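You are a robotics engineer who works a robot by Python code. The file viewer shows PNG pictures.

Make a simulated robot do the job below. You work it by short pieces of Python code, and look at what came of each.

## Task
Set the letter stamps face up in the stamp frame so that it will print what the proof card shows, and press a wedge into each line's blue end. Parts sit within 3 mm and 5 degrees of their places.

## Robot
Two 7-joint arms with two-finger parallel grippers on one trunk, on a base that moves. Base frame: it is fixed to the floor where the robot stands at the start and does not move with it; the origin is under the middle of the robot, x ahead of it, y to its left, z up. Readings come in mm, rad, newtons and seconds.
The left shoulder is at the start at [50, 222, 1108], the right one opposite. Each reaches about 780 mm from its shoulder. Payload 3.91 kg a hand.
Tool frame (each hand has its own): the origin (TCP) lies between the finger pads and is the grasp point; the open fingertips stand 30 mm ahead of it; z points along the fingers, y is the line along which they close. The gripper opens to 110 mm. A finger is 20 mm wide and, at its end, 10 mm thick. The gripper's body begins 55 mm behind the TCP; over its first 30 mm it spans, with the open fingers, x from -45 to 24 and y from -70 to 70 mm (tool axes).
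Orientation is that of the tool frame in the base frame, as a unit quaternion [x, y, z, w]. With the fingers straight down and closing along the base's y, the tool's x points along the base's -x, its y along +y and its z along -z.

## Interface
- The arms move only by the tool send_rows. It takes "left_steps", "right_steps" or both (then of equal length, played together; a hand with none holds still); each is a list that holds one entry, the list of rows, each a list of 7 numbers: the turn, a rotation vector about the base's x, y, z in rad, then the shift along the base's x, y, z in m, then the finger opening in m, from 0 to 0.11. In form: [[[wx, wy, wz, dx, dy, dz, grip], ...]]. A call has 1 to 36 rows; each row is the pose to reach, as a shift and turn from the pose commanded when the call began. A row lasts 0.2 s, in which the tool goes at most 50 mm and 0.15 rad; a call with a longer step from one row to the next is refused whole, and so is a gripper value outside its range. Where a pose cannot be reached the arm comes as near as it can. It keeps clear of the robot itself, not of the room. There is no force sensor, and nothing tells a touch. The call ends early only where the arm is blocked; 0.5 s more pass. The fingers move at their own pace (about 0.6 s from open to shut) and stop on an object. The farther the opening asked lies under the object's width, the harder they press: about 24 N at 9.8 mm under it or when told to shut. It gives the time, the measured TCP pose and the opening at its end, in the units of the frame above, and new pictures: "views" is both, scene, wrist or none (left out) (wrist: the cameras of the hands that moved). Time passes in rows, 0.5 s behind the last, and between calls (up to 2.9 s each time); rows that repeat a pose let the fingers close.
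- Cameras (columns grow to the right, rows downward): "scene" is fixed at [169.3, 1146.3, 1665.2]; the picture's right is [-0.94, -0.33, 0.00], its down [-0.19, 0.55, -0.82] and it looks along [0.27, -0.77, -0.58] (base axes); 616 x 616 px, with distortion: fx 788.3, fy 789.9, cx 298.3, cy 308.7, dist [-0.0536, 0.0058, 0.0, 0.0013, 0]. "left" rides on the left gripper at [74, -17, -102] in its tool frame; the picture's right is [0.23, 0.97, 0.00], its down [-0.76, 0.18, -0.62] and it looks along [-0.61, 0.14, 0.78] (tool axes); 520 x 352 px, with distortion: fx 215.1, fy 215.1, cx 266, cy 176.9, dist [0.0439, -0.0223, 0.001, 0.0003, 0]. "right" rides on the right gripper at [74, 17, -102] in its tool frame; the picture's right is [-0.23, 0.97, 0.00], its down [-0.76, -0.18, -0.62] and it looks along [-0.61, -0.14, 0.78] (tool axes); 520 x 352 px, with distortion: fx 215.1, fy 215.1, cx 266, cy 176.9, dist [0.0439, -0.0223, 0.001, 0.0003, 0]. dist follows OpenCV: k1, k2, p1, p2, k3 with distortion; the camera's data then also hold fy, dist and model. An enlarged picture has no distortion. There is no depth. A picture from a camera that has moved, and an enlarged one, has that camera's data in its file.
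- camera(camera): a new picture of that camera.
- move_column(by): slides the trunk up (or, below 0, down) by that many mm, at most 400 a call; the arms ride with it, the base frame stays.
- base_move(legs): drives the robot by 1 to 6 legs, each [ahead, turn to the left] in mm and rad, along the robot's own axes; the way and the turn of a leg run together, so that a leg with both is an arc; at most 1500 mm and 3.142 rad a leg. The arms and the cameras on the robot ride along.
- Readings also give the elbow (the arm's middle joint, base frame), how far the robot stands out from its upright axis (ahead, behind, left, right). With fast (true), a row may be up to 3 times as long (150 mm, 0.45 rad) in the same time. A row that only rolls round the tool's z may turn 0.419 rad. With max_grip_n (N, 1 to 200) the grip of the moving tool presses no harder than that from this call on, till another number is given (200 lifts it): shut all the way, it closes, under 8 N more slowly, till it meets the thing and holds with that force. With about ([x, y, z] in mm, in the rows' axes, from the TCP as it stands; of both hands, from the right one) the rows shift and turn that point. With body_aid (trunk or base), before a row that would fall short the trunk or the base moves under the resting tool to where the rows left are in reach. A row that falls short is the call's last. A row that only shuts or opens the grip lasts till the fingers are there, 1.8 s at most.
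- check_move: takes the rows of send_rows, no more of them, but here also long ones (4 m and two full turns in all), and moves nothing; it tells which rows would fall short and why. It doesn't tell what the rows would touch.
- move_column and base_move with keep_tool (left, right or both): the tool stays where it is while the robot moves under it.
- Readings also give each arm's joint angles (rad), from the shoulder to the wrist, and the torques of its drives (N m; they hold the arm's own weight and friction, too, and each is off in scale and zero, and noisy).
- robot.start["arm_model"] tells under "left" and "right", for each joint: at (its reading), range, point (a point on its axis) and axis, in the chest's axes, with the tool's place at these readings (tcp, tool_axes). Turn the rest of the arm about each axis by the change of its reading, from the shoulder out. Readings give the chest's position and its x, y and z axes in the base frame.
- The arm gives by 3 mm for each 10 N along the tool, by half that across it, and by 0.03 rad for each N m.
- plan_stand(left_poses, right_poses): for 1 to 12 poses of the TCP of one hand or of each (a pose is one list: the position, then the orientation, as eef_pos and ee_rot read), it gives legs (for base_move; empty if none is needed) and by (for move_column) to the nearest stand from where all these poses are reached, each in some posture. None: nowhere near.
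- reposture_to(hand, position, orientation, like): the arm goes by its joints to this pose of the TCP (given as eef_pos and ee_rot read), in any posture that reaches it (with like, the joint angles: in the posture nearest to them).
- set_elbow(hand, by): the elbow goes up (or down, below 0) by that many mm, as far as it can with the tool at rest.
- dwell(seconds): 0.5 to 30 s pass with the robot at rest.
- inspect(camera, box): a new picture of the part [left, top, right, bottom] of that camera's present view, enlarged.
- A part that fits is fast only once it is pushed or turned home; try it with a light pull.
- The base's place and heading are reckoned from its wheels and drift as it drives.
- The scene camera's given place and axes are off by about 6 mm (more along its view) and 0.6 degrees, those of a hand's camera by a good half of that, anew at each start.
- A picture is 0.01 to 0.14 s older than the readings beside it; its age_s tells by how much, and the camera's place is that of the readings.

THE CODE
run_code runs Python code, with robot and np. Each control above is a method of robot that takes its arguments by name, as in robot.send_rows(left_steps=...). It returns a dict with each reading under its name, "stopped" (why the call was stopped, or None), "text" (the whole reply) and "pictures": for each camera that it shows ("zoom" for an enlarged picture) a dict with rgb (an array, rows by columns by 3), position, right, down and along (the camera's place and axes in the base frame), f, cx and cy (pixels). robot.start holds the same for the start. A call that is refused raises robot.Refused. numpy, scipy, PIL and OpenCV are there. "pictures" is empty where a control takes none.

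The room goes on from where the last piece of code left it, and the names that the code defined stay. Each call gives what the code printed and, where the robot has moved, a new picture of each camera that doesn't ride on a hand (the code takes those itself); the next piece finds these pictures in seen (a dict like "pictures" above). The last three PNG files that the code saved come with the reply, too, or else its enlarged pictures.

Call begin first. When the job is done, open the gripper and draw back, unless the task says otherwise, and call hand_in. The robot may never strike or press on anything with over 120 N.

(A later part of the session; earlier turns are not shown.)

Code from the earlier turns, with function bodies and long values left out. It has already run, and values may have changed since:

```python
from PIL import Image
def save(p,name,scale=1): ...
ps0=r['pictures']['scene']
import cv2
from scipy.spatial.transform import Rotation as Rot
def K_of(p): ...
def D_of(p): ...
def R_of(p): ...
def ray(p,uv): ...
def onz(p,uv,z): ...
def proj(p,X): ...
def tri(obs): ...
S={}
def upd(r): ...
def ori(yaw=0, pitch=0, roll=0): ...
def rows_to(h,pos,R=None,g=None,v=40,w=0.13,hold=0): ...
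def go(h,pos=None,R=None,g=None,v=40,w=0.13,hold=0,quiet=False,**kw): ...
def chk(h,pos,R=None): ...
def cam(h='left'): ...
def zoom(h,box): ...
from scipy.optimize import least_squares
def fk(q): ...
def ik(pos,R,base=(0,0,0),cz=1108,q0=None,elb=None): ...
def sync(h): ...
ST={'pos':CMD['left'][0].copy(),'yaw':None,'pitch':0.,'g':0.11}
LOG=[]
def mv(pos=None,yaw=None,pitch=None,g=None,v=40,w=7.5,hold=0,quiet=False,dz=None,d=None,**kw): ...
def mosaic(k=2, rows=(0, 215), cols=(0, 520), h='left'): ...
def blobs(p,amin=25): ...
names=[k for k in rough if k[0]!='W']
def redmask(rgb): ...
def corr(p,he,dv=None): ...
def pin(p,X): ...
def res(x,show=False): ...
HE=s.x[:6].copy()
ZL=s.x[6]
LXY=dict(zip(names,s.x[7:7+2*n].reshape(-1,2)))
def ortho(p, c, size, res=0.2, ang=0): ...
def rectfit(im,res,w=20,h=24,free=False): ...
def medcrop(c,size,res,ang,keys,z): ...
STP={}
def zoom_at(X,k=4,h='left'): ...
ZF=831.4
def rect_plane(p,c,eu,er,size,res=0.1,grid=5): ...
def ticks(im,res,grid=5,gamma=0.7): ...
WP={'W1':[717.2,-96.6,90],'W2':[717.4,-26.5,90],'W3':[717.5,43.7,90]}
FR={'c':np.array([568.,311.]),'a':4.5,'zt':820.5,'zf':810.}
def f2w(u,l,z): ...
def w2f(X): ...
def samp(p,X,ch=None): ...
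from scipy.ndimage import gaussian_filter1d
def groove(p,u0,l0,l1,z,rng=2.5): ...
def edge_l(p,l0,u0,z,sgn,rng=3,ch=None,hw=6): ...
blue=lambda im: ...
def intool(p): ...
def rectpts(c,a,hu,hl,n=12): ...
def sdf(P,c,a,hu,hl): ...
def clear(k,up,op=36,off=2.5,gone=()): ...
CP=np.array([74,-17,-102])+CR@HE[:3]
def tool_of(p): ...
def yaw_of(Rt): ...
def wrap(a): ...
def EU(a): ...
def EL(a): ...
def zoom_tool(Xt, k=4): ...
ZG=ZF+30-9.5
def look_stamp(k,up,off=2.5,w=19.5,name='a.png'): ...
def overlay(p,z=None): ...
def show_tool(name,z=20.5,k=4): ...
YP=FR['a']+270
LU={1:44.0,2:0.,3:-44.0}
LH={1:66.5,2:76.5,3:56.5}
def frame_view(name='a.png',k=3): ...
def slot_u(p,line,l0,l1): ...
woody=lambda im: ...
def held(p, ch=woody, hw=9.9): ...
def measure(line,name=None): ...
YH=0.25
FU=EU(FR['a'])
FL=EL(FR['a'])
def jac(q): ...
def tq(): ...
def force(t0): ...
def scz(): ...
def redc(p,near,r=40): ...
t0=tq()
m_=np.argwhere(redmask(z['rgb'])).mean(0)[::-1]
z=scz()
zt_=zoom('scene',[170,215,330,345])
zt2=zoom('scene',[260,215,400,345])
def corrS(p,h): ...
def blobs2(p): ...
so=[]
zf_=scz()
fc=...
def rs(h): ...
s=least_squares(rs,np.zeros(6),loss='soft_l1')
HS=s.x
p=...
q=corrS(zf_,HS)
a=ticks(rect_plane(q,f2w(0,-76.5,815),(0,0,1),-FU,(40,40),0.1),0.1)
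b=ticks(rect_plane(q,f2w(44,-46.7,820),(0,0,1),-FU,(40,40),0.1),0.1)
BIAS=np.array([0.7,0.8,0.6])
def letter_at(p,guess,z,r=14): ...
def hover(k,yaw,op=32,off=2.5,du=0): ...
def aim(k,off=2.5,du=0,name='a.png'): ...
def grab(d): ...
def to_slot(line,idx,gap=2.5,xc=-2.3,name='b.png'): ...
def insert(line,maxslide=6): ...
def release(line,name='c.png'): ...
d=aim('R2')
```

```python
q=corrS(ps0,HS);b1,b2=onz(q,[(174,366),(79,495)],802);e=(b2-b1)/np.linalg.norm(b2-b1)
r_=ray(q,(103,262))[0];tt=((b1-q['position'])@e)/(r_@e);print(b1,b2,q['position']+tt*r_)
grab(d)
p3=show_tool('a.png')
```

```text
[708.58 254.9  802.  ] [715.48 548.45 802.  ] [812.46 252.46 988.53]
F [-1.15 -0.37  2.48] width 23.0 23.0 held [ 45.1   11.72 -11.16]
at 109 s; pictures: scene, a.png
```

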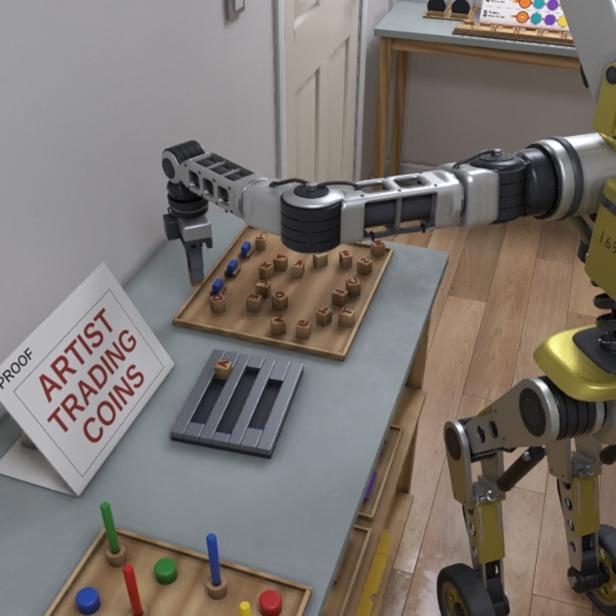

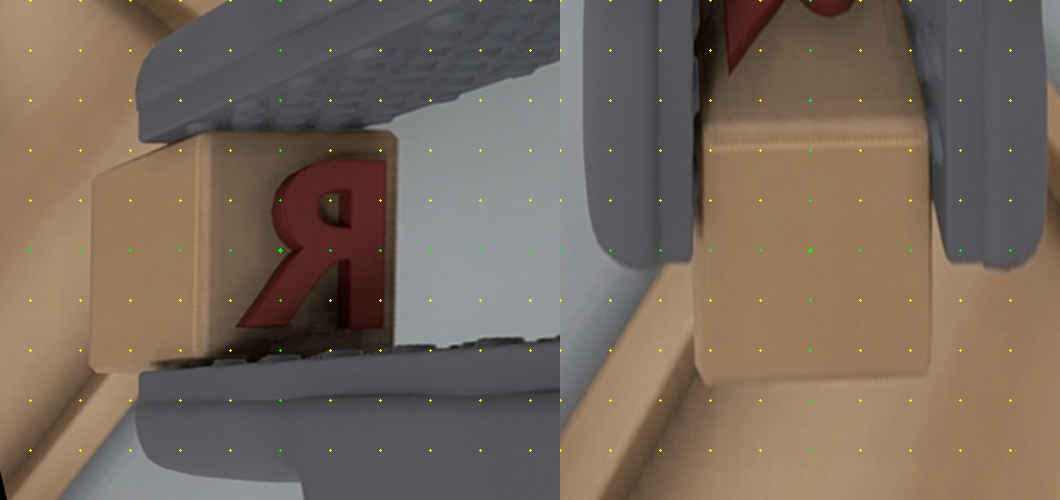

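```python
def held(p,ch=woody,x0=7.4):
    pt=intool(p)
    def edge(X,T):
        pr=np.nanmean(samp(pt,X,ch),1);g=-gaussian_filter1d(pr,4,order=1);return T[np.nanargmax(g)]
    Z=np.arange(40,54,.04)
    za,zb_=[edge(np.stack(np.broadcast_arrays(x0,np.linspace(y-2.5,y+2.5,20)[None],Z[:,None]),-1),Z) for y in(-6.5,7.5)]
    zb=(za+zb_)/2
    sk=np.degrees((zb_-za)*(CP[0]-x0)/(zb-CP[2])/14)   # >0: the +y end of the front face stands further to +x
    Yr=np.arange(9,15,.04);Zs=np.linspace(zb-7,zb-2,20)
    yr=edge(np.stack(np.broadcast_arrays(x0,Yr[:,None],Zs[None]),-1),Yr)
    yl=edge(np.stack(np.broadcast_arrays(x0,-Yr[:,None],Zs[None]),-1),Yr)
    return zb,yr,-yl,sk
def measure(line,name=None,ch=woody):
    p=zoom_tool([8,0,48],4);t,Rt=tool_of(p);u,l=w2f(t)
    l1=min(l+34,LH[line]-1);l0=min(l+12,l1-4)
    uc,wd=slot_u(p,line,l0,l1);zb,yr,yl,sk=held(p,ch)
    b=t+Rt@np.array([-2.5,YH,46.5]);ub,lb=w2f(b)
    dy=-wrap(yaw_of(Rt)-YP)-sk
    print(f'slot u {uc-LU[line]:.2f} w {wd:.2f} | held zb {zb:.1f} y {yr:.2f} {yl:.2f} skew {sk:.1f} | tcp l {l:.2f} z {t[2]:.1f} | need du {uc-ub:.2f} dyaw {dy:.2f}')
    if name: Image.fromarray(ticks(ortho(p,f2w(LU[line],round(l/5)*5,FR['zt']),(50,76),0.125,FR['a']),0.125,5,0.7)).save(name)
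    assert abs(wd-25.3)<0.9 and abs(uc-ub)<4
    return dict(du=uc-ub,l=l,z=t[2],zb=zb,wd=wd,yr=yr,p=p,dy=dy)
def to_slot(line,idx,gap=2.5,xc=-2.3,name='b.png'):
    l=-LH[line]+10+20*idx+gap-xc
    if ST['pos'][0]>650: mv([620,150,905],(ST['yaw']+YP)/2,quiet=True)
    mv(f2w(LU[line],l,905)-BIAS,YP,quiet=True)
    mv(f2w(LU[line],l,873)-BIAS,v=15)
    lr=w2f(S['left_eef_pos'])[1];m=measure(line)
    dl=l-(lr+m['l'])/2
    dy=float(np.clip(m['dy'],-2,2)) if abs(m['dy'])>0.4 else 0
    mv(d=m['du']*FU+0.6*dl*FL+[0,0,-3.5],yaw=ST['yaw']+dy,v=4,quiet=True);m=measure(line,name)
    for i in range(3):
        if abs(m['du'])<0.3: break
        mv(d=m['du']*FU,quiet=True);m=measure(line,name)
    return m
m=to_slot(1,1)
```

```text
at [612.13 283.2  872.4 ] 274.4 err [ 1.67 -1.2   0.1 ] [-0.08 -0.08 -0.24] w 23.2 q [ 1.42  2.3  -1.69  1.57 -1.47  1.34  1.85] elb z 1126.6 chest [35.2, -50.8, 1100.5]
slot u 0.76 w 25.44 | held zb 45.9 y 12.12 -11.72 skew -0.8 | tcp l -32.28 z 873.7 | need du 0.76 dyaw 1.16
slot u 0.24 w 25.52 | held zb 45.9 y 12.12 -11.68 skew -0.8 | tcp l -31.42 z 871.3 | need du 0.06 dyaw -0.33
at 118 s; pictures: scene, b.png
```

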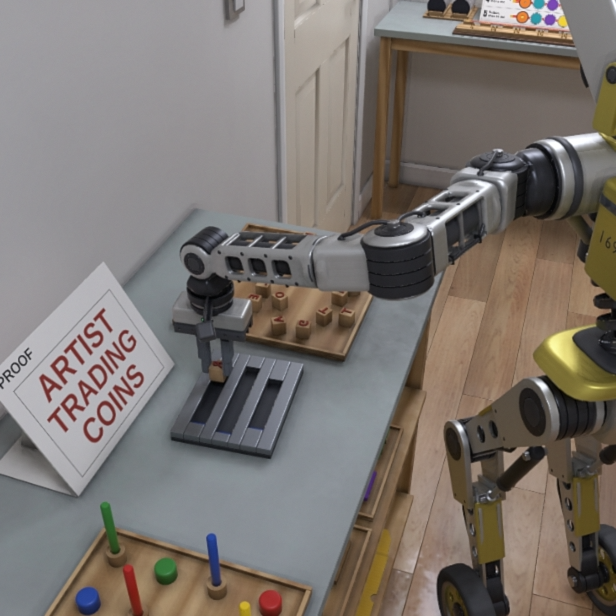

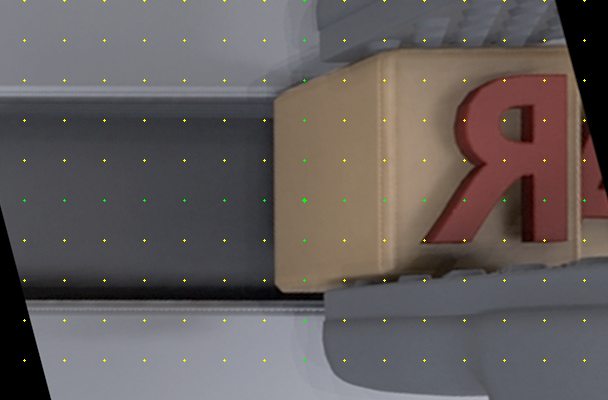

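```python
insert(1);release(1)
```

```text
865.5 [-1.16  0.72  2.57] | 863 [-1.52  0.7   3.09] | 860 [-2.22  0.76  2.84] | 857 [-0.91 -0.3   1.99] | 856.0 [-0.58  0.15  0.07] | 855.0 [-2.6   0.54  0.9 ] | 854.0 [-3.61  0.84  0.67] | 853.0 [-3.1   0.27  1.3 ] | 852.0 [-4.53  0.32  5.27] | 
slide
1 [ 0.03  2.03 -0.69] | 2 [-1.36  3.16  3.01] | 3 [-1.66  3.14  3.3 ] | 4 [-1.83  2.91  3.19] | 5 [ 0.11  4.73 -0.19] | 
tcp [ 43.98 -35.41] 854.0 cmd [ 44.   -36.65]
at 127 s; pictures: scene, c.png
```

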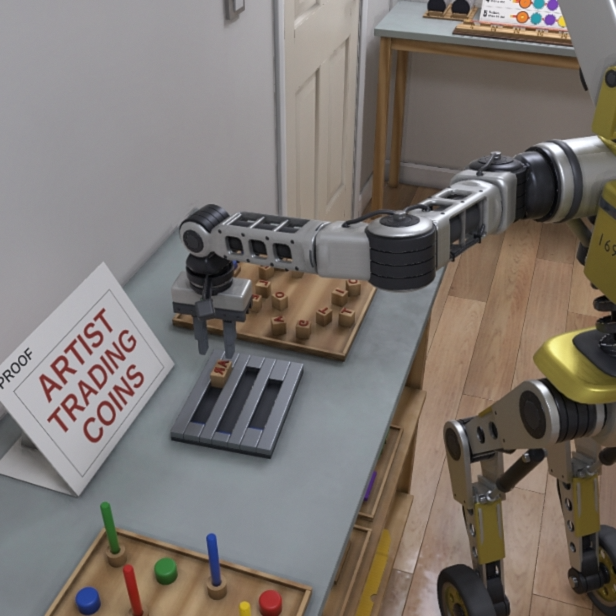

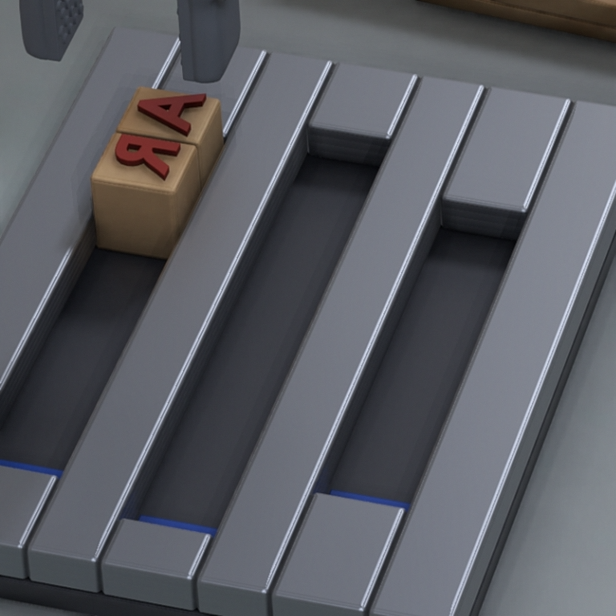

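```python
def front_l(line,n,z=None):
    q=corrS(scz() if z is None else z,HS);le=-LH[line]+20*n
    L=np.arange(le-5,le+7,.05);pr=np.nanmean(samp(q,f2w(LU[line]+np.linspace(0,8,20)[None],L[:,None],809.75),woody),1)
    g=-gaussian_filter1d(pr,6,order=1);return round(L[np.nanargmax(g)]-le,2)
print('A',front_l(1,1,zf_),'R',front_l(1,2))
hover('T2',STP['T2'][2]-90);d=aim('T2')
```

```text
A 0.05 R -0.45
at [499.65  66.97 871.3 ] -22.6 err [ 0.55  2.23 -0.6 ] [ 0.09 -0.13  0.11] w 32.1 q [ 1.38  2.21 -1.6   2.37 -1.62  1.37 -2.42] elb z 1121.0 chest [35.9, -50.2, 1090.9]
T2 letter shift (u,l) [-0.37 -1.51] area 87 rect [-4.03 -0.99  0.09] need (u,l) [ 0.01 -1.59] z 870.8
at 137 s; pictures: scene, a.png
```

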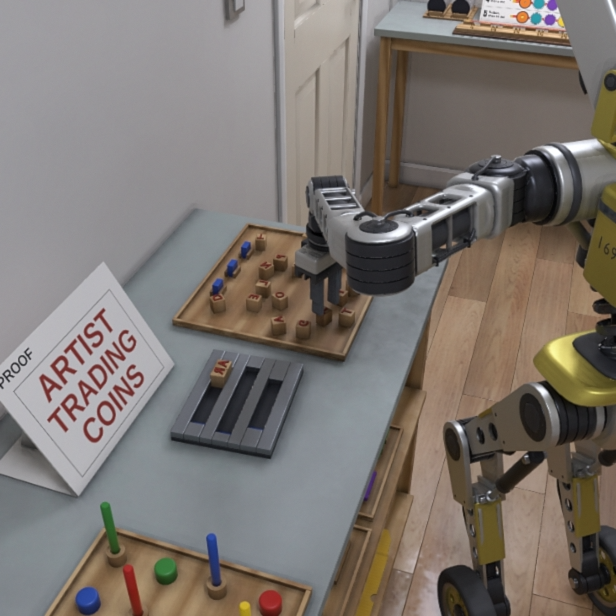

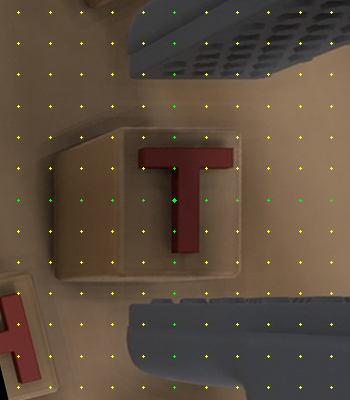

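```python
def insert(line,pre=2.0,maxslide=6):
    t0=tq();z0=ST['pos'][2];o=''
    for zz in(865.5,863,860,856):
        mv(np.r_[ST['pos'][:2],zz],v=3,quiet=True);F=force(t0);o+=f'{zz}:{F[2]:.1f} '
        if F[2]>6: mv(np.r_[ST['pos'][:2],z0]);raise RuntimeError(f'blocked at {zz} {F}')
    t0=tq()
    while ST['pos'][2]>850.5:
        mv(dz=-1,quiet=True);F=force(t0);o+=f'{ST["pos"][2]:.0f}:{F[2]:.1f} '
        if F[2]>3.5: break
    mv(dz=F[2]*0.3*0.7,d=-pre*FL,quiet=True);o+='| slide '
    for i in range(maxslide):
        mv(d=-FL,quiet=True);F=force(t0);o+=f'{F[1]:.1f} '
        if F[1]>4.5: break
    print(o,'| tcp',w2f(S['left_eef_pos']),S['left_eef_pos'][2],'cmd',w2f(ST['pos']))
def setit(d,line,idx):
    grab(d);m=to_slot(line,idx,gap=3.5,name=None);insert(line);release(line)
    print('front edge off by',front_l(line,idx+1))
setit(d,1,2)
hover('I2',STP['I2'][2]+90);d=aim('I2')
```

```text
F [ 1.04 -0.86 -4.21] width 23.4 23.4 held [ 46.62  11.8  -12.08   1.41]
at [610.5  304.13 872.4 ] 274.4 err [ 1.2   0.77 -0.1 ] [-0.08 -0.08 -0.24] w 23.0 q [ 1.2   2.31 -1.65  1.51 -1.28  1.24  1.74] elb z 1151.7 chest [36.4, -50.0, 1084.8]
slot u 0.46 w 25.32 | held zb 47.9 y 12.44 -11.84 skew 0.7 | tcp l -11.39 z 872.4 | need du 0.06 dyaw -0.45
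slot u 0.50 w 25.32 | held zb 47.9 y 12.44 -11.84 skew 0.7 | tcp l -12.25 z 869.2 | need du 0.10 dyaw -0.43
865.5:1.2 863:0.1 860:0.0 856:-0.2 855:0.8 854:0.8 853:1.2 852:3.9 | slide 0.5 -0.5 0.4 1.6 3.2 4.9  | tcp [ 45.53 -15.57] 853.4 cmd [ 43.3  -19.22]
front edge off by -0.45
at [ 566.9  -113.63  871.3 ] 136.4 err [-0.2   1.63 -0.4 ] [-0.   -0.    0.06] w 31.9 q [ 1.06  1.47 -1.1   1.98 -1.63  1.55  0.69] elb z 1066.2 chest [36.1, -50.7, 1082.2]
I2 letter shift (u,l) [-0.46 -2.  ] area 63 rect [-1.07 -1.9  -0.  ] need (u,l) [ 0.16 -0.57] z 872.1
at 167 s; pictures: scene, c.png, a.png
```

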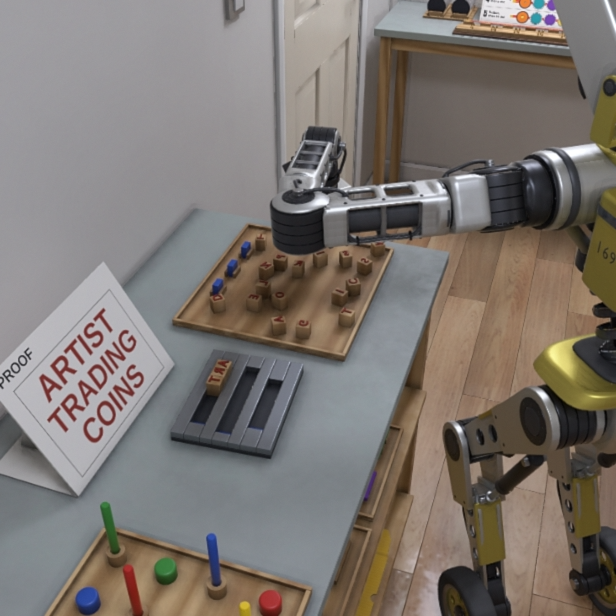

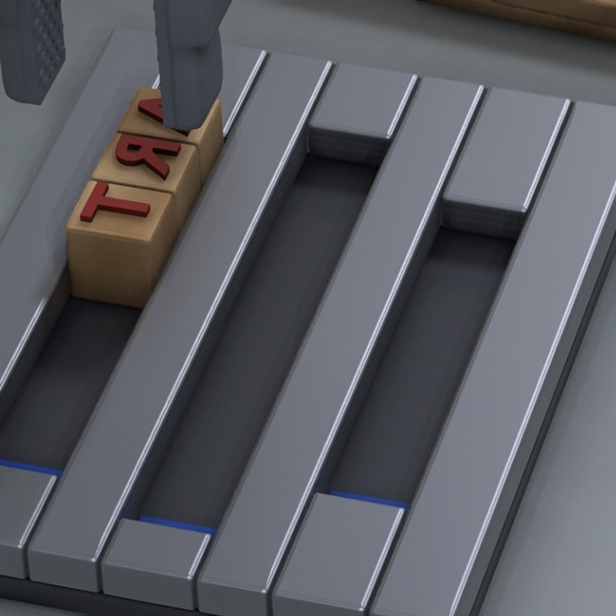

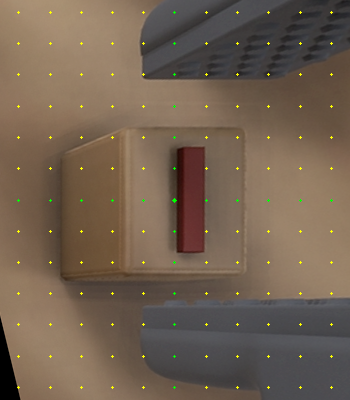

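```python
setit(d,1,3)
mv([580,150,920],200,quiet=True)
r=upd(robot.move_column(by=30));print(r['stopped'],r['chest position'],r['left_eef_pos'],ST['pos'])
ST['pos']=ST['pos']+[0,0,30]
E=[]
for dd in([0,-30,0],[-20,-30,-10],[-20,-30,-10],[0,-40,0]):
    r=mv(d=dd);E.append(np.array(r['left_eef_pos'])-ST['pos'])
print(np.mean(E,0))
```

```text
F [ 0.68 -2.18 -2.18] width 23.0 23.0 held [ 44.16  12.2  -10.96  -0.3 ]
at [608.95 324.07 872.4 ] 274.4 err [ 0.45  0.03 -0.4 ] [-0.08  0.08 -0.15] w 23.0 q [ 1.2   2.31 -1.67  1.45 -1.26  1.24  1.68] elb z 1147.8 chest [35.2, -51.1, 1085.5]
slot u 1.26 w 25.24 | held zb 44.9 y 12.12 -11.72 skew -0.1 | tcp l 7.02 z 871.7 | need du 0.88 dyaw 0.09
slot u -0.72 w 25.36 | held zb 44.9 y 12.12 -11.76 skew 0.0 | tcp l 9.53 z 869.2 | need du 0.24 dyaw 0.07
865.5:0.4 863:-0.3 860:0.2 856:1.5 855:-2.4 854:-0.0 853:-1.4 852:2.6 851:5.3 | slide 2.6 2.6 2.5 3.1 3.9 5.5  | tcp [45.02  5.04] 853.8 cmd [44.12  1.47]
front edge off by -0.65
None [37.1, -50.3, 1115.3] [581.8, 150.5, 949.7] [580. 150. 920.]
at [580. 120. 950.] 200.0 err [ 1.1 -1.3 -0.3] [ 0.04 -0.23  0.04] w 31.8 q [ 1.16  2.22 -1.31  2.02 -1.39  1.4   1.12] elb z 1185.6 chest [37.0, -50.1, 1115.2]
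at [560.  90. 940.] 200.0 err [0.  1.5 0.6] [ 0.29 -0.3   0.04] w 31.8 q [ 1.14  2.2  -1.31  2.13 -1.41  1.36  1.25] elb z 1187.9 chest [37.1, -50.1, 1115.3]
at [540.  60. 930.] 200.0 err [ 0.8 -1.6  0.4] [ 0.15 -0.21  0.04] w 31.8 q [ 1.15  2.14 -1.32  2.22 -1.46  1.35  1.41] elb z 1179.3 chest [35.7, -50.9, 1116.6]
at [540.  20. 930.] 200.0 err [ 2.9 -0.3 -0.7] [ 0.27 -0.19  0.15] w 31.8 q [ 1.12  2.   -1.25  2.22 -1.48  1.39  1.54] elb z 1169.6 chest [35.5, -50.7, 1116.6]
[ 1.2  -0.42  0.  ]
at 194 s; pictures: scene, c.png
```

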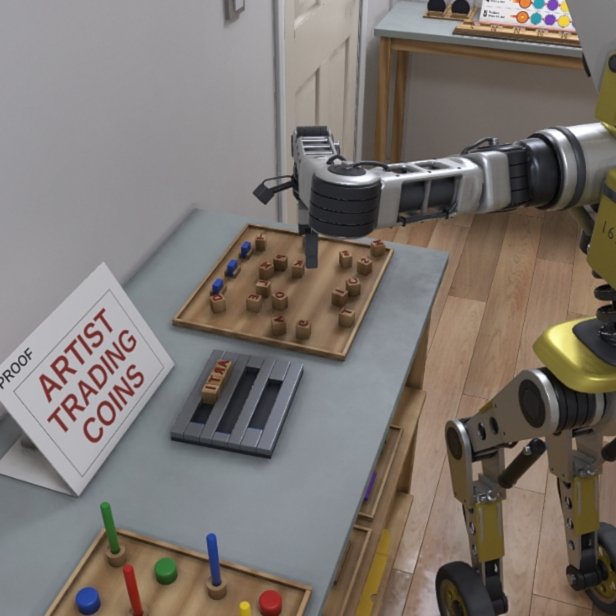

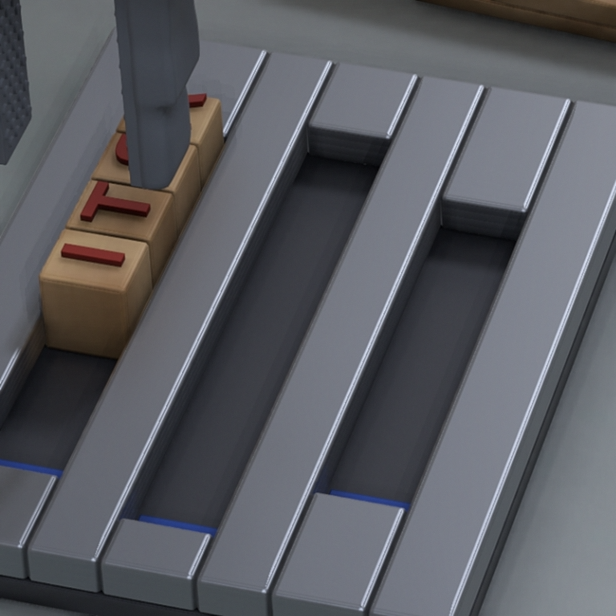

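```python
BIAS=np.array([0.9,0.,0.2])
rowsim=[]
for k in['S1','S2']:
    c=np.r_[STP[k][:2],ZF+2]
    R=ori(130,-25);tp=c+[0,0,190]-R.apply(CP)
    mv(tp,130,pitch=-25)
    p=zoom_at(c,6);im=ortho(p,c,(28,24),0.06,STP[k][2])
    m=redmask(im);v,u=np.nonzero(m);cy,cx=(v.min()+v.max())/2,(u.min()+u.max())/2
    m2=cv2.warpAffine(m.astype(np.uint8),np.array([[-1,0,2*cx],[0,-1,2*cy]]),m.shape[::-1])>0
    dif=np.zeros_like(im);dif[m]=[255,0,0];dif[m2]+=np.array([0,255,255],np.uint8)
    rowsim.append(np.hstack([im,dif]))
    print(k,'centroid minus box centre (down,right) mm',(v.mean()-cy)*.06,(u.mean()-cx)*.06,'top half area',(v<cy).sum(),'bottom',(v>cy).sum())
Image.fromarray(np.vstack(rowsim)).save('a.png')
mv(dz=30,pitch=0)
```

```text
at [ 489.55 -117.75  896.61] 130 err [ 2.25 -1.45  0.39] [ 0.17 -0.05 -0.  ] w 31.8 q [ 1.07  1.7  -1.35  2.5  -2.14  1.11  1.04] elb z 1135.4 chest [35.8, -51.5, 1120.3]
S1 centroid minus box centre (down,right) mm 1.5948207849419305 -0.5410722867440921 top half area 6854 bottom 13027
at [ 447.44 -104.06  896.61] 130 err [ 42.36 -13.84  -0.81] [0.08 0.14 0.22] w 31.8 q [ 1.07  1.7  -1.35  2.51 -2.14  1.12  1.05] elb z 1135.4 chest [35.8, -51.5, 1120.3]
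S2 centroid minus box centre (down,right) mm -0.0484329851078013 -0.0738430762391647 top half area 13582 bottom 13412
at [ 447.44 -104.06  926.61] 130.0 err [ 43.46 -13.04  -2.51] [0.09 0.46 0.1 ] w 31.8 q [ 1.18  1.48 -1.18  2.24 -1.59  1.59  0.84] elb z 1109.4 chest [35.9, -51.6, 1120.3]
at 198 s; pictures: scene, a.png
```

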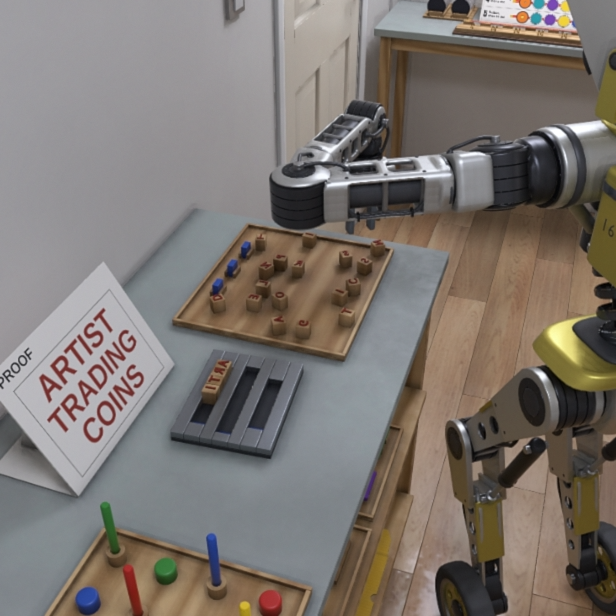

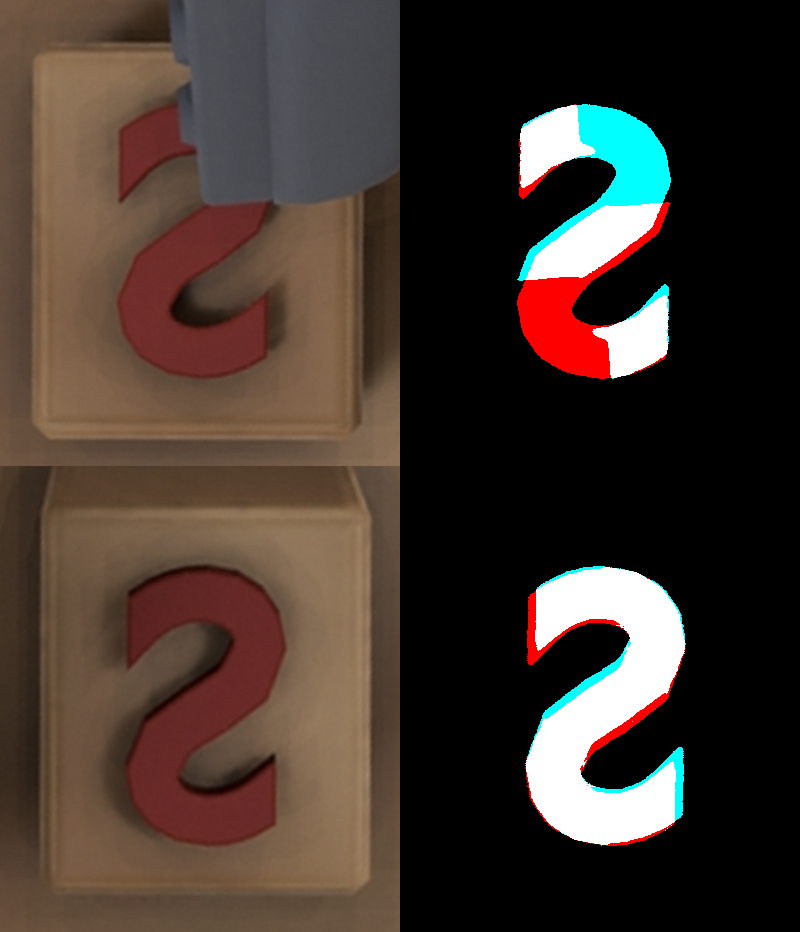

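```python
_mv=mv
def mv(*a,**k):
    r=_mv(*a,**k);e=np.array(r['left_eef_pos'])-ST['pos']
    if np.linalg.norm(e)>k.get('tol',7): print(r['text'][:600]);raise RuntimeError(f'off by {e}')
    return r
def resync(moves):
    ST['pos']=np.array(S['left_eef_pos'],float);E=[];ER=[]
    for dd in moves:
        r=mv(d=dd,quiet=True);E.append(LOG[-1][2]);ER.append(LOG[-1][3])
    print(np.array(E),np.mean(ER,0));return np.mean(E,0)
BIAS=resync([[30,10,0],[30,10,0],[0,30,-10],[-20,0,0],[0,-30,0],[-10,-20,0]]);print(BIAS)
def chk2(pos,yaw):
    n=int(max(2,np.ceil(abs(yaw-ST['yaw'])/60)))
    rows=[[float(x) for x in list((ori(ST['yaw']+(yaw-ST['yaw'])*i/n)*ST['R'].inv()).as_rotvec())+list((np.array(pos)-ST['pos'])*i/n/1000)+[ST['g']]] for i in range(1,n+1)]
    return robot.check_move(left_steps=[rows])['text']
print(clear('S1',305.2,32),clear('S1',125.2,32))
hover('S1',215.2);d=aim('S1')
p=zoom_tool([-2.5,0,38],6);c=np.r_[STP['S1'][:2],ZF+2]
Image.fromarray(ortho(p,c,(28,24),0.06,305.2)).save('b.png')
```

```text
[[ 0.  -0.3  1. ]
 [-0.2  0.2  2.3]
 [ 1.1  1.6  2.4]
 [ 0.3  1.1  2. ]
 [ 0.4  1.9  1.3]
 [ 0.1  1.3  2.5]] [ 0.1   0.31 -0.  ]
[0.28 0.97 1.92]
[(5.6, 'S2'), (22.4, 'I2')] [(2.7, 'S2'), (27.3, 'I2')]
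at [ 519.88 -125.43  869.98] 215.2 err [-0.48  0.33  3.42] [-0.18  0.18 -0.03] w 31.8 q [ 1.03  1.43 -1.21  2.11 -1.72  1.45  2.24] elb z 1098.6 chest [36.7, -50.4, 1122.4]
S1 letter shift (u,l) [ 0.56 -0.31] area 96 rect [ 1.1  -0.14 -0.34] need (u,l) [0.7  0.75] z 873.6
at 206 s; pictures: scene, a.png, b.png
```

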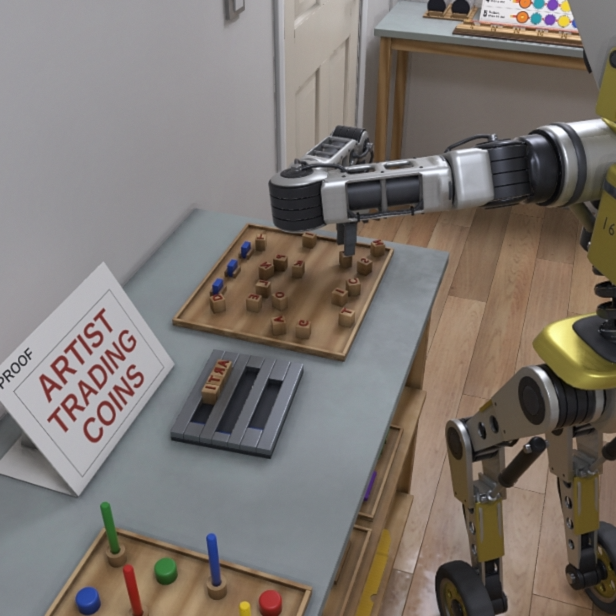

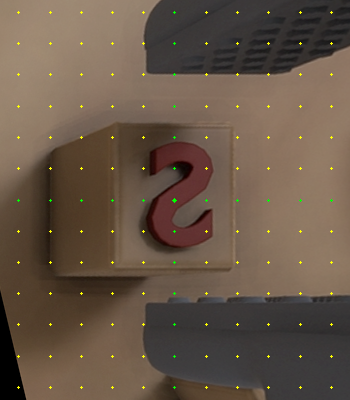

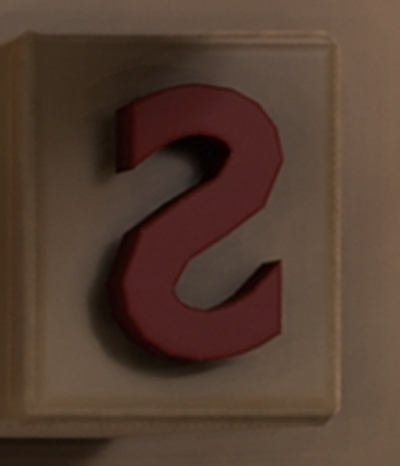

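```python
BIAS=np.array([0.2,0.9,2.3]);mv(dz=-0.6,quiet=True)
def insert(line,pre=2.0,maxslide=6):
    t0=tq();z0=ST['pos'][2];o=''
    for zz in(866,863.5,860.5,856.5):
        mv(np.r_[ST['pos'][:2],zz-BIAS[2]],v=3,quiet=True);F=force(t0);o+=f'{zz}:{F[2]:.1f} '
        if F[2]>6: mv(np.r_[ST['pos'][:2],z0]);raise RuntimeError(f'blocked at {zz} {F}')
    t0=tq()
    while ST['pos'][2]+BIAS[2]>851:
        mv(dz=-1,quiet=True);F=force(t0);o+=f'{ST["pos"][2]+BIAS[2]:.1f}:{F[2]:.1f} '
        if F[2]>3.5: break
    mv(dz=max(0,F[2])*0.3*0.7,d=-pre*FL,quiet=True);o+='| slide '
    for i in range(maxslide):
        mv(d=-FL,quiet=True);F=force(t0);o+=f'{F[1]:.1f} '
        if F[1]>4.5: break
    print(o,'| tcp',w2f(S['left_eef_pos']),S['left_eef_pos'][2],'cmd',w2f(ST['pos']))
SB=[185,345,298,458]
setit(d,1,4)
hover('T1',STP['T1'][2]-90);d=aim('T1')
```

```text
F [ 0.26 -0.42 -1.13] width 23.1 23.1 held [ 45.08  10.68 -11.12   0.3 ]
at [607.9  343.91 870.7 ] 274.4 err [-0.7  -0.21  2.1 ] [-0.08  0.08  0.09] w 23.1 q [ 1.3   2.28 -1.81  1.38 -1.29  1.18  1.62] elb z 1167.1 chest [36.9, -51.3, 1123.1]
slot u 0.20 w 25.36 | held zb 46.1 y 12.32 -11.80 skew -0.1 | tcp l 27.02 z 872.4 | need du 1.50 dyaw -0.01
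slot u 1.46 w 25.08 | held zb 46.0 y 12.28 -11.80 skew 0.1 | tcp l 28.09 z 867.6 | need du -0.34 dyaw -0.13
slot u -0.32 w 25.20 | held zb 46.1 y 12.32 -11.72 skew -0.1 | tcp l 28.03 z 868.1 | need du 0.49 dyaw 0.08
slot u 1.26 w 25.16 | held zb 46.0 y 12.28 -11.80 skew 0.1 | tcp l 30.62 z 868.0 | need du -0.06 dyaw -0.18
866:-0.2 863.5:0.4 860.5:1.2 856.5:0.4 855.5:-5.0 854.5:-0.7 853.5:1.2 852.5:1.6 851.5:1.8 850.5:6.7 | slide 2.0 1.5 1.9 2.5 4.4 4.6  | tcp [44.21 24.16] 852.5 cmd [45.39 21.41]
front edge off by -0.75
at [ 695.96 -134.56  869.6 ] 12.5 err [-0.76 -1.44  0.6 ] [ 0.24 -0.09  0.16] w 32.4 q [ 1.31  1.23 -1.41  1.33 -1.64  1.47 -1.87] elb z 1087.4 chest [35.3, -50.8, 1116.8]
T1 letter shift (u,l) [ 0.74 -1.03] area 100 rect [ 1.27 -0.1  -0.57] need (u,l) [ 1.92 -1.81] z 870.4
at 236 s; pictures: scene, c.png, a.png
```

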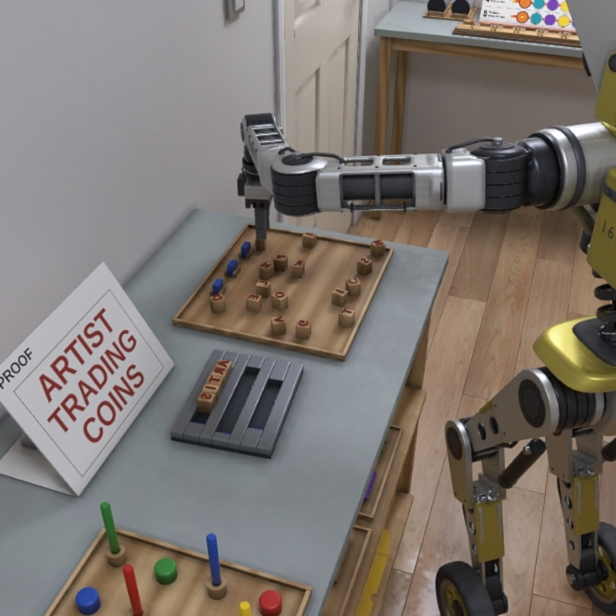

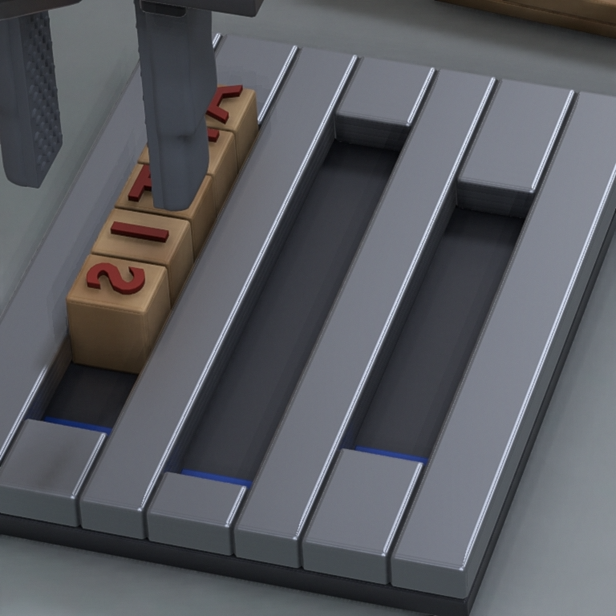

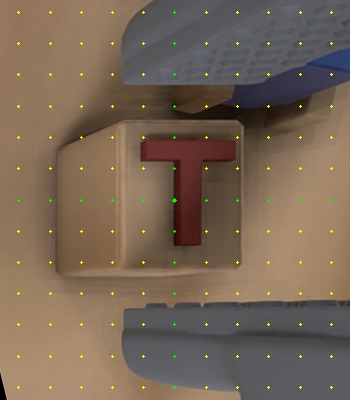

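```python
mv(dz=1.3,quiet=True)
grab(d);m=to_slot(1,5,gap=3.5,name='a.png');insert(1);release(1)
def gapview(line,name='b.png',z=833.6):
    mv(f2w(LU[line]+17,LH[line]-75+8,905)-BIAS,YP,g=0.06,quiet=True)
    p=zoom_at(f2w(LU[line],LH[line]-12,820),4)
    Image.fromarray(ticks(ortho(p,f2w(LU[line],LH[line]-10,FR['zt']),(44,70),0.08,FR['a']),0.08,5,0.7)).save(name);print('cam',w2f(p['position']),p['position'][2]);return p
p=gapview(1)
```

```text
F [ 0.31 -0.7  -0.87] width 22.8 22.8 held [ 48.06  12.32 -11.52   0.22]
at [606.34 363.85 870.7 ] 274.4 err [0.76 0.75 3.6 ] [-0.08 -0.08 -0.15] w 22.8 q [ 1.26  2.28 -1.82  1.3  -1.22  1.17  1.53] elb z 1170.3 chest [35.4, -50.2, 1120.9]
slot u -0.54 w 25.16 | held zb 48.6 y 12.48 -11.64 skew -0.1 | tcp l 49.57 z 872.7 | need du 0.26 dyaw 0.39
slot u 0.68 w 25.44 | held zb 48.5 y 12.40 -11.64 skew -0.2 | tcp l 48.91 z 869.7 | need du 0.05 dyaw 0.32
866:-0.2 863.5:2.2 860.5:-0.2 856.5:1.5 855.5:0.8 854.5:3.2 853.5:6.4 | slide 0.0 2.3 2.2 4.1 4.5 6.8  | tcp [42.95 44.11] 856.4 cmd [43.99 40.4 ]
cam [43.8  74.13] 1009.7237257112027
at 261 s; pictures: scene, a.png, c.png, b.png
```

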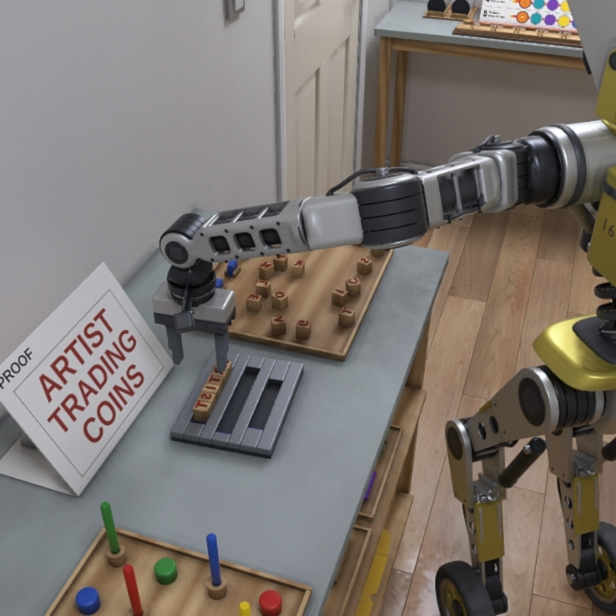

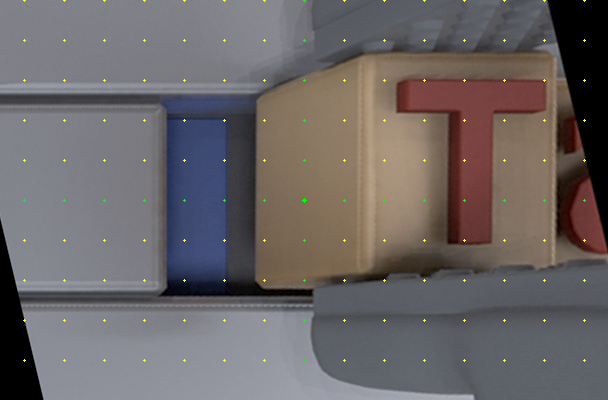

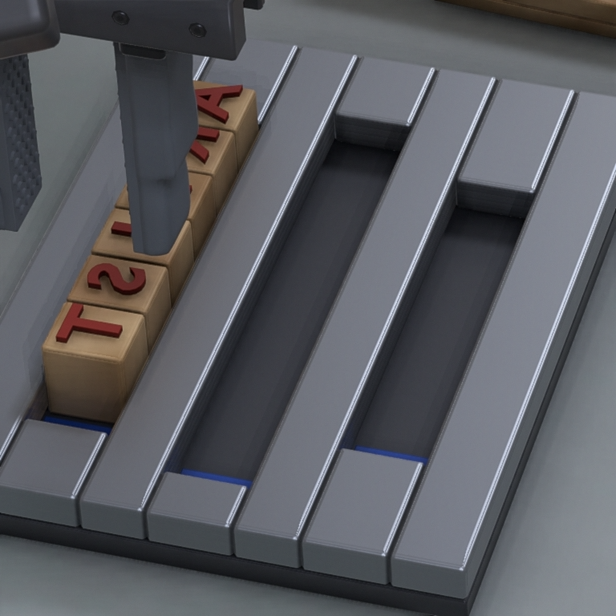

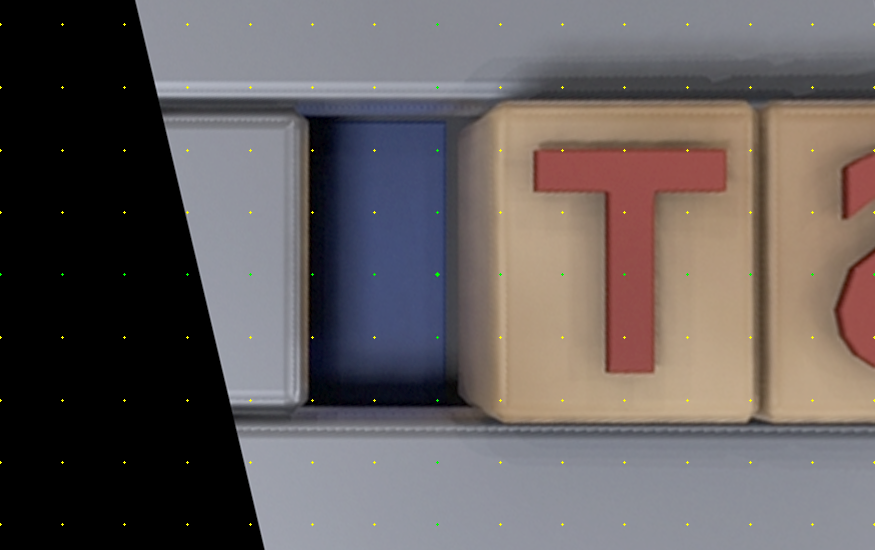

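```python
mv([560,150,905],262,g=0.032,quiet=True)
r=upd(robot.move_column(by=40));print(r['stopped'],r['chest position'],r['left_eef_pos'],ST['pos'])
ST['pos']=ST['pos']+[0,0,40];E=[]
for dd in([0,-30,-10],[-20,-20,-10],[20,-20,-10],[0,20,-10],[-20,0,0]):
    r=mv(d=dd,quiet=True);E.append(LOG[-1][2])
print(np.array(E),np.mean(E,0))
print(chk2([464,60,905],262));print(chk2([464,60,850],262))
```

```text
None [36.0, -50.7, 1158.7] [558.1, 148.5, 947.4] [560. 150. 905.]
[[-0.9 -1.7  1.7]
 [ 0.5 -1.6  1.5]
 [ 1.3 -2.5  2.6]
 [-0.4 -1.8  2.9]
 [ 0.2 -1.1  3.4]] [ 0.14 -1.74  2.42]
every row is in reach
every row is in reach
at 267 s; pictures: scene
```

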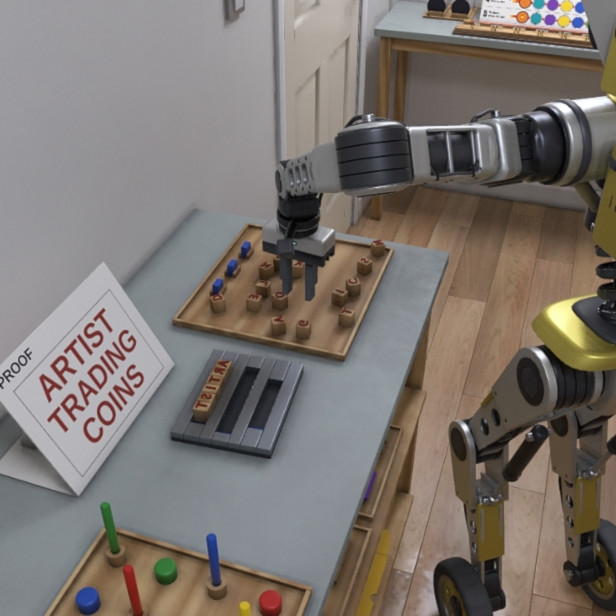

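```python
BIAS=np.array([0.1,-1.2,2.3])
_aim=aim
def aim(k,off=2.5,du=0,name='a.png'):
    zr=S['left_eef_pos'][2]
    d=_aim(k,off,du,name)
    zp=tool_of(corr(cam(),HE))[0][2]
    d[2]=0.7*(ZG+20-(zr+zp)/2);print('dz',round(d[2],2));return d
hover('T3',STP['T3'][2]+270);d=aim('T3')
```

```text
at [463.75  61.48 869.6 ] 262.0 err [ 0.25 -0.18  4.4 ] [-0.   -0.   -0.17] w 31.9 q [ 0.95  2.11 -1.65  2.44 -1.86  0.94  2.79] elb z 1236.4 chest [35.9, -50.7, 1158.7]
T3 letter shift (u,l) [ 0.28 -0.04] area 99 rect [0.3  0.2  0.01] need (u,l) [ 2.1  -0.88] z 872.6
dz -0.98
at 269 s; pictures: scene, a.png
```

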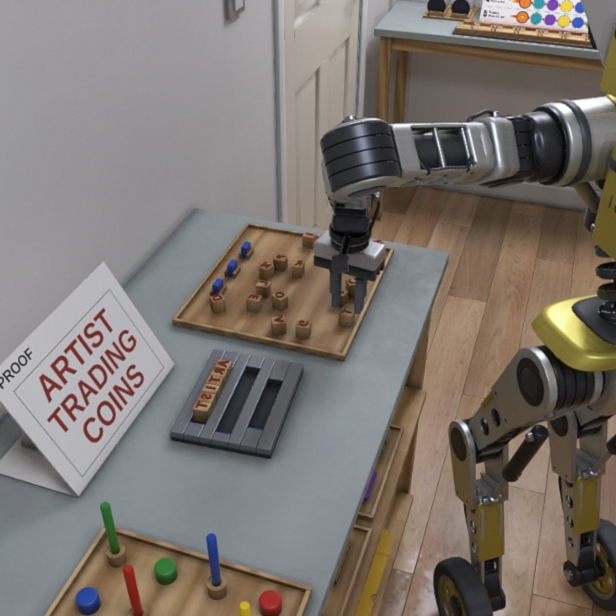

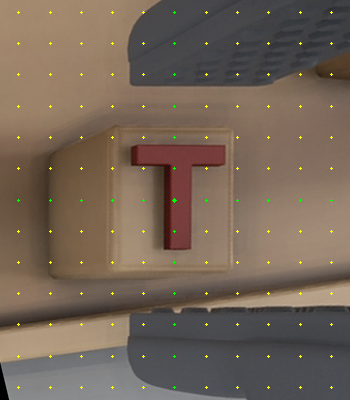

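```python
setit(d,2,0)
hover('R1',STP['R1'][2]+270);d=aim('R1')
```

```text
F [-0.05 -0.3  -0.62] width 23.0 23.0 held [ 46.8   12.24 -10.96  -0.15]
at [571.11 252.87 870.7 ] 274.4 err [-3.01 -1.67  3.2 ] [-0.25  0.07 -0.15] w 23.0 q [ 1.11  2.29 -1.84  1.78 -1.35  0.91  1.98] elb z 1234.2 chest [36.0, -49.6, 1162.9]
slot u 0.04 w 25.28 | held zb 47.7 y 12.64 -11.60 skew -0.3 | tcp l -62.34 z 873.8 | need du 3.26 dyaw 0.33
slot u 0.32 w 25.36 | held zb 47.7 y 12.64 -11.68 skew -0.1 | tcp l -60.69 z 870.9 | need du -0.65 dyaw 0.24
slot u 0.74 w 25.40 | held zb 47.7 y 12.64 -11.68 skew -0.1 | tcp l -59.82 z 871.0 | need du 0.22 dyaw 0.14
866:2.8 863.5:0.7 860.5:4.5 856.5:4.3 855.5:-0.6 854.5:-0.2 853.5:-0.9 852.5:0.6 851.5:1.1 850.5:2.7 | slide 0.9 1.1 1.0 1.2 2.7 5.0  | tcp [  1.14 -66.57] 852.1 cmd [  2.6  -66.93]
front edge off by -0.3
at [597.47 -62.09 869.6 ] 183.3 err [-0.07 -1.41  3.8 ] [-0.01  0.23  0.01] w 31.9 q [ 0.97  1.57 -1.29  1.88 -1.67  1.26  1.34] elb z 1152.2 chest [35.5, -50.6, 1158.0]
R1 letter shift (u,l) [-0.34 -1.74] area 126 rect [-1.15 -1.3  -0.35] need (u,l) [-0.18  1.43] z 872.4
dz -0.7
at 294 s; pictures: scene, c.png, a.png
```

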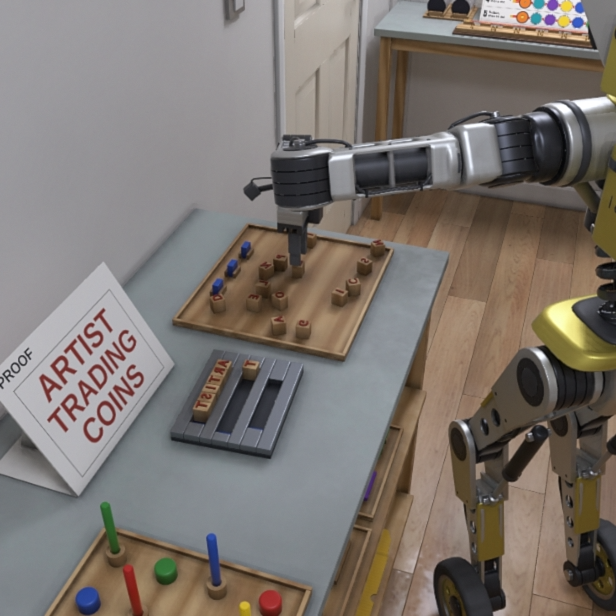

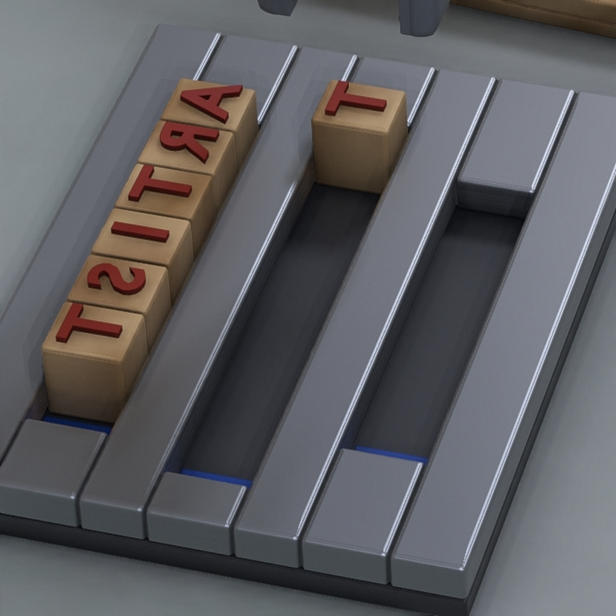

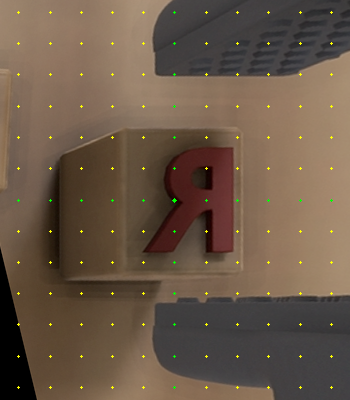

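```python
def to_slot(line,idx,gap=3.5,xc=-2.3,name=None):
    l=-LH[line]+10+20*idx+gap-xc
    if ST['pos'][0]>650: mv([620,150,905],(ST['yaw']+YP)/2,quiet=True)
    mv(f2w(LU[line],l,905)-BIAS,YP,quiet=True)
    mv(f2w(LU[line],l,888)-BIAS,v=15,quiet=True)
    a=(w2f(S['left_eef_pos'])+w2f(tool_of(corr(cam(),HE))[0]))/2;e=np.array([LU[line],l])-a
    mv(d=0.8*(e[0]*FU+e[1]*FL),quiet=True)
    mv(dz=-15,v=6,quiet=True)
    lr=w2f(S['left_eef_pos'])[1];m=measure(line)
    dl=l-(lr+m['l'])/2;print('pre',e,'dl',round(dl,2))
    dy=float(np.clip(m['dy'],-2,2)) if abs(m['dy'])>0.4 else 0
    mv(d=m['du']*FU+0.6*dl*FL+[0,0,-3],yaw=ST['yaw']+dy,v=4,quiet=True);m=measure(line,name)
    for i in range(4):
        if abs(m['du'])<0.3: break
        mv(d=0.75*m['du']*FU,quiet=True);m=measure(line,name)
    return m
setit(d,2,1)
print(clear('A2',STP['A2'][2],32,gone=['T2','T3']));print(chk2(np.r_[STP['A2'][:2],880],300.7))
```

```text
F [-0.12  1.18  1.55] width 22.8 22.8 held [ 45.68  12.48 -10.36  -0.3 ]
slot u 0.30 w 25.48 | held zb 46.9 y 12.16 -11.72 skew 0.1 | tcp l -39.14 z 874.4 | need du 1.00 dyaw 0.03
pre [0.48 2.23] dl -1.99
slot u 0.58 w 25.24 | held zb 46.9 y 12.20 -11.72 skew 0.0 | tcp l -40.55 z 870.2 | need du 0.51 dyaw 0.08
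slot u -0.16 w 25.28 | held zb 46.9 y 12.16 -11.76 skew 0.0 | tcp l -40.71 z 870.5 | need du -0.65 dyaw 0.17
slot u 1.08 w 25.36 | held zb 46.9 y 12.16 -11.76 skew 0.1 | tcp l -40.09 z 871.0 | need du 0.43 dyaw 0.07
slot u 0.26 w 25.40 | held zb 46.9 y 12.16 -11.76 skew 0.1 | tcp l -40.44 z 871.3 | need du -0.26 dyaw -0.05
866:0.3 863.5:0.2 860.5:-0.1 856.5:0.8 855.5:-2.0 854.5:0.9 853.5:-0.7 852.5:0.8 851.5:2.2 850.5:6.6 | slide 1.9 2.8 3.0 4.1 6.3  | tcp [  1.08 -44.1 ] 853.1 cmd [  1.6  -45.91]
front edge off by -0.45
[(3.2, 'G'), (49.7, 'O')]
every row is in reach
at 317 s; pictures: scene, c.png
```

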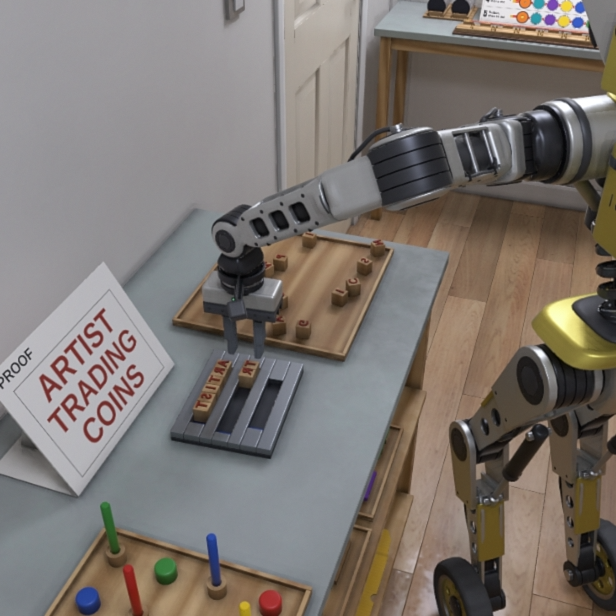

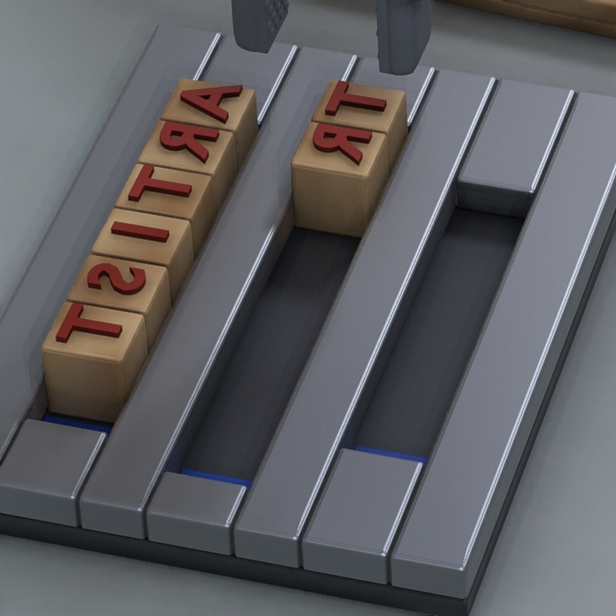

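```python
hover('A2',STP['A2'][2]+270,du=0.5);d=aim('A2',du=0.5)
```

```text
at [569.3 121.7 869.6] 300.7 err [-1.7 -1.1  3.7] [-0.17 -0.3  -0.03] w 32.0 q [ 0.9   2.1  -1.58  2.02 -1.51  0.89  2.96] elb z 1239.7 chest [36.5, -50.5, 1160.5]
A2 letter shift (u,l) [ 1.14 -1.34] area 131 rect [ 1.1  -0.9  -0.01] need (u,l) [ 1.6  -0.71] z 872.7
dz -0.75
at 320 s; pictures: scene, a.png
```

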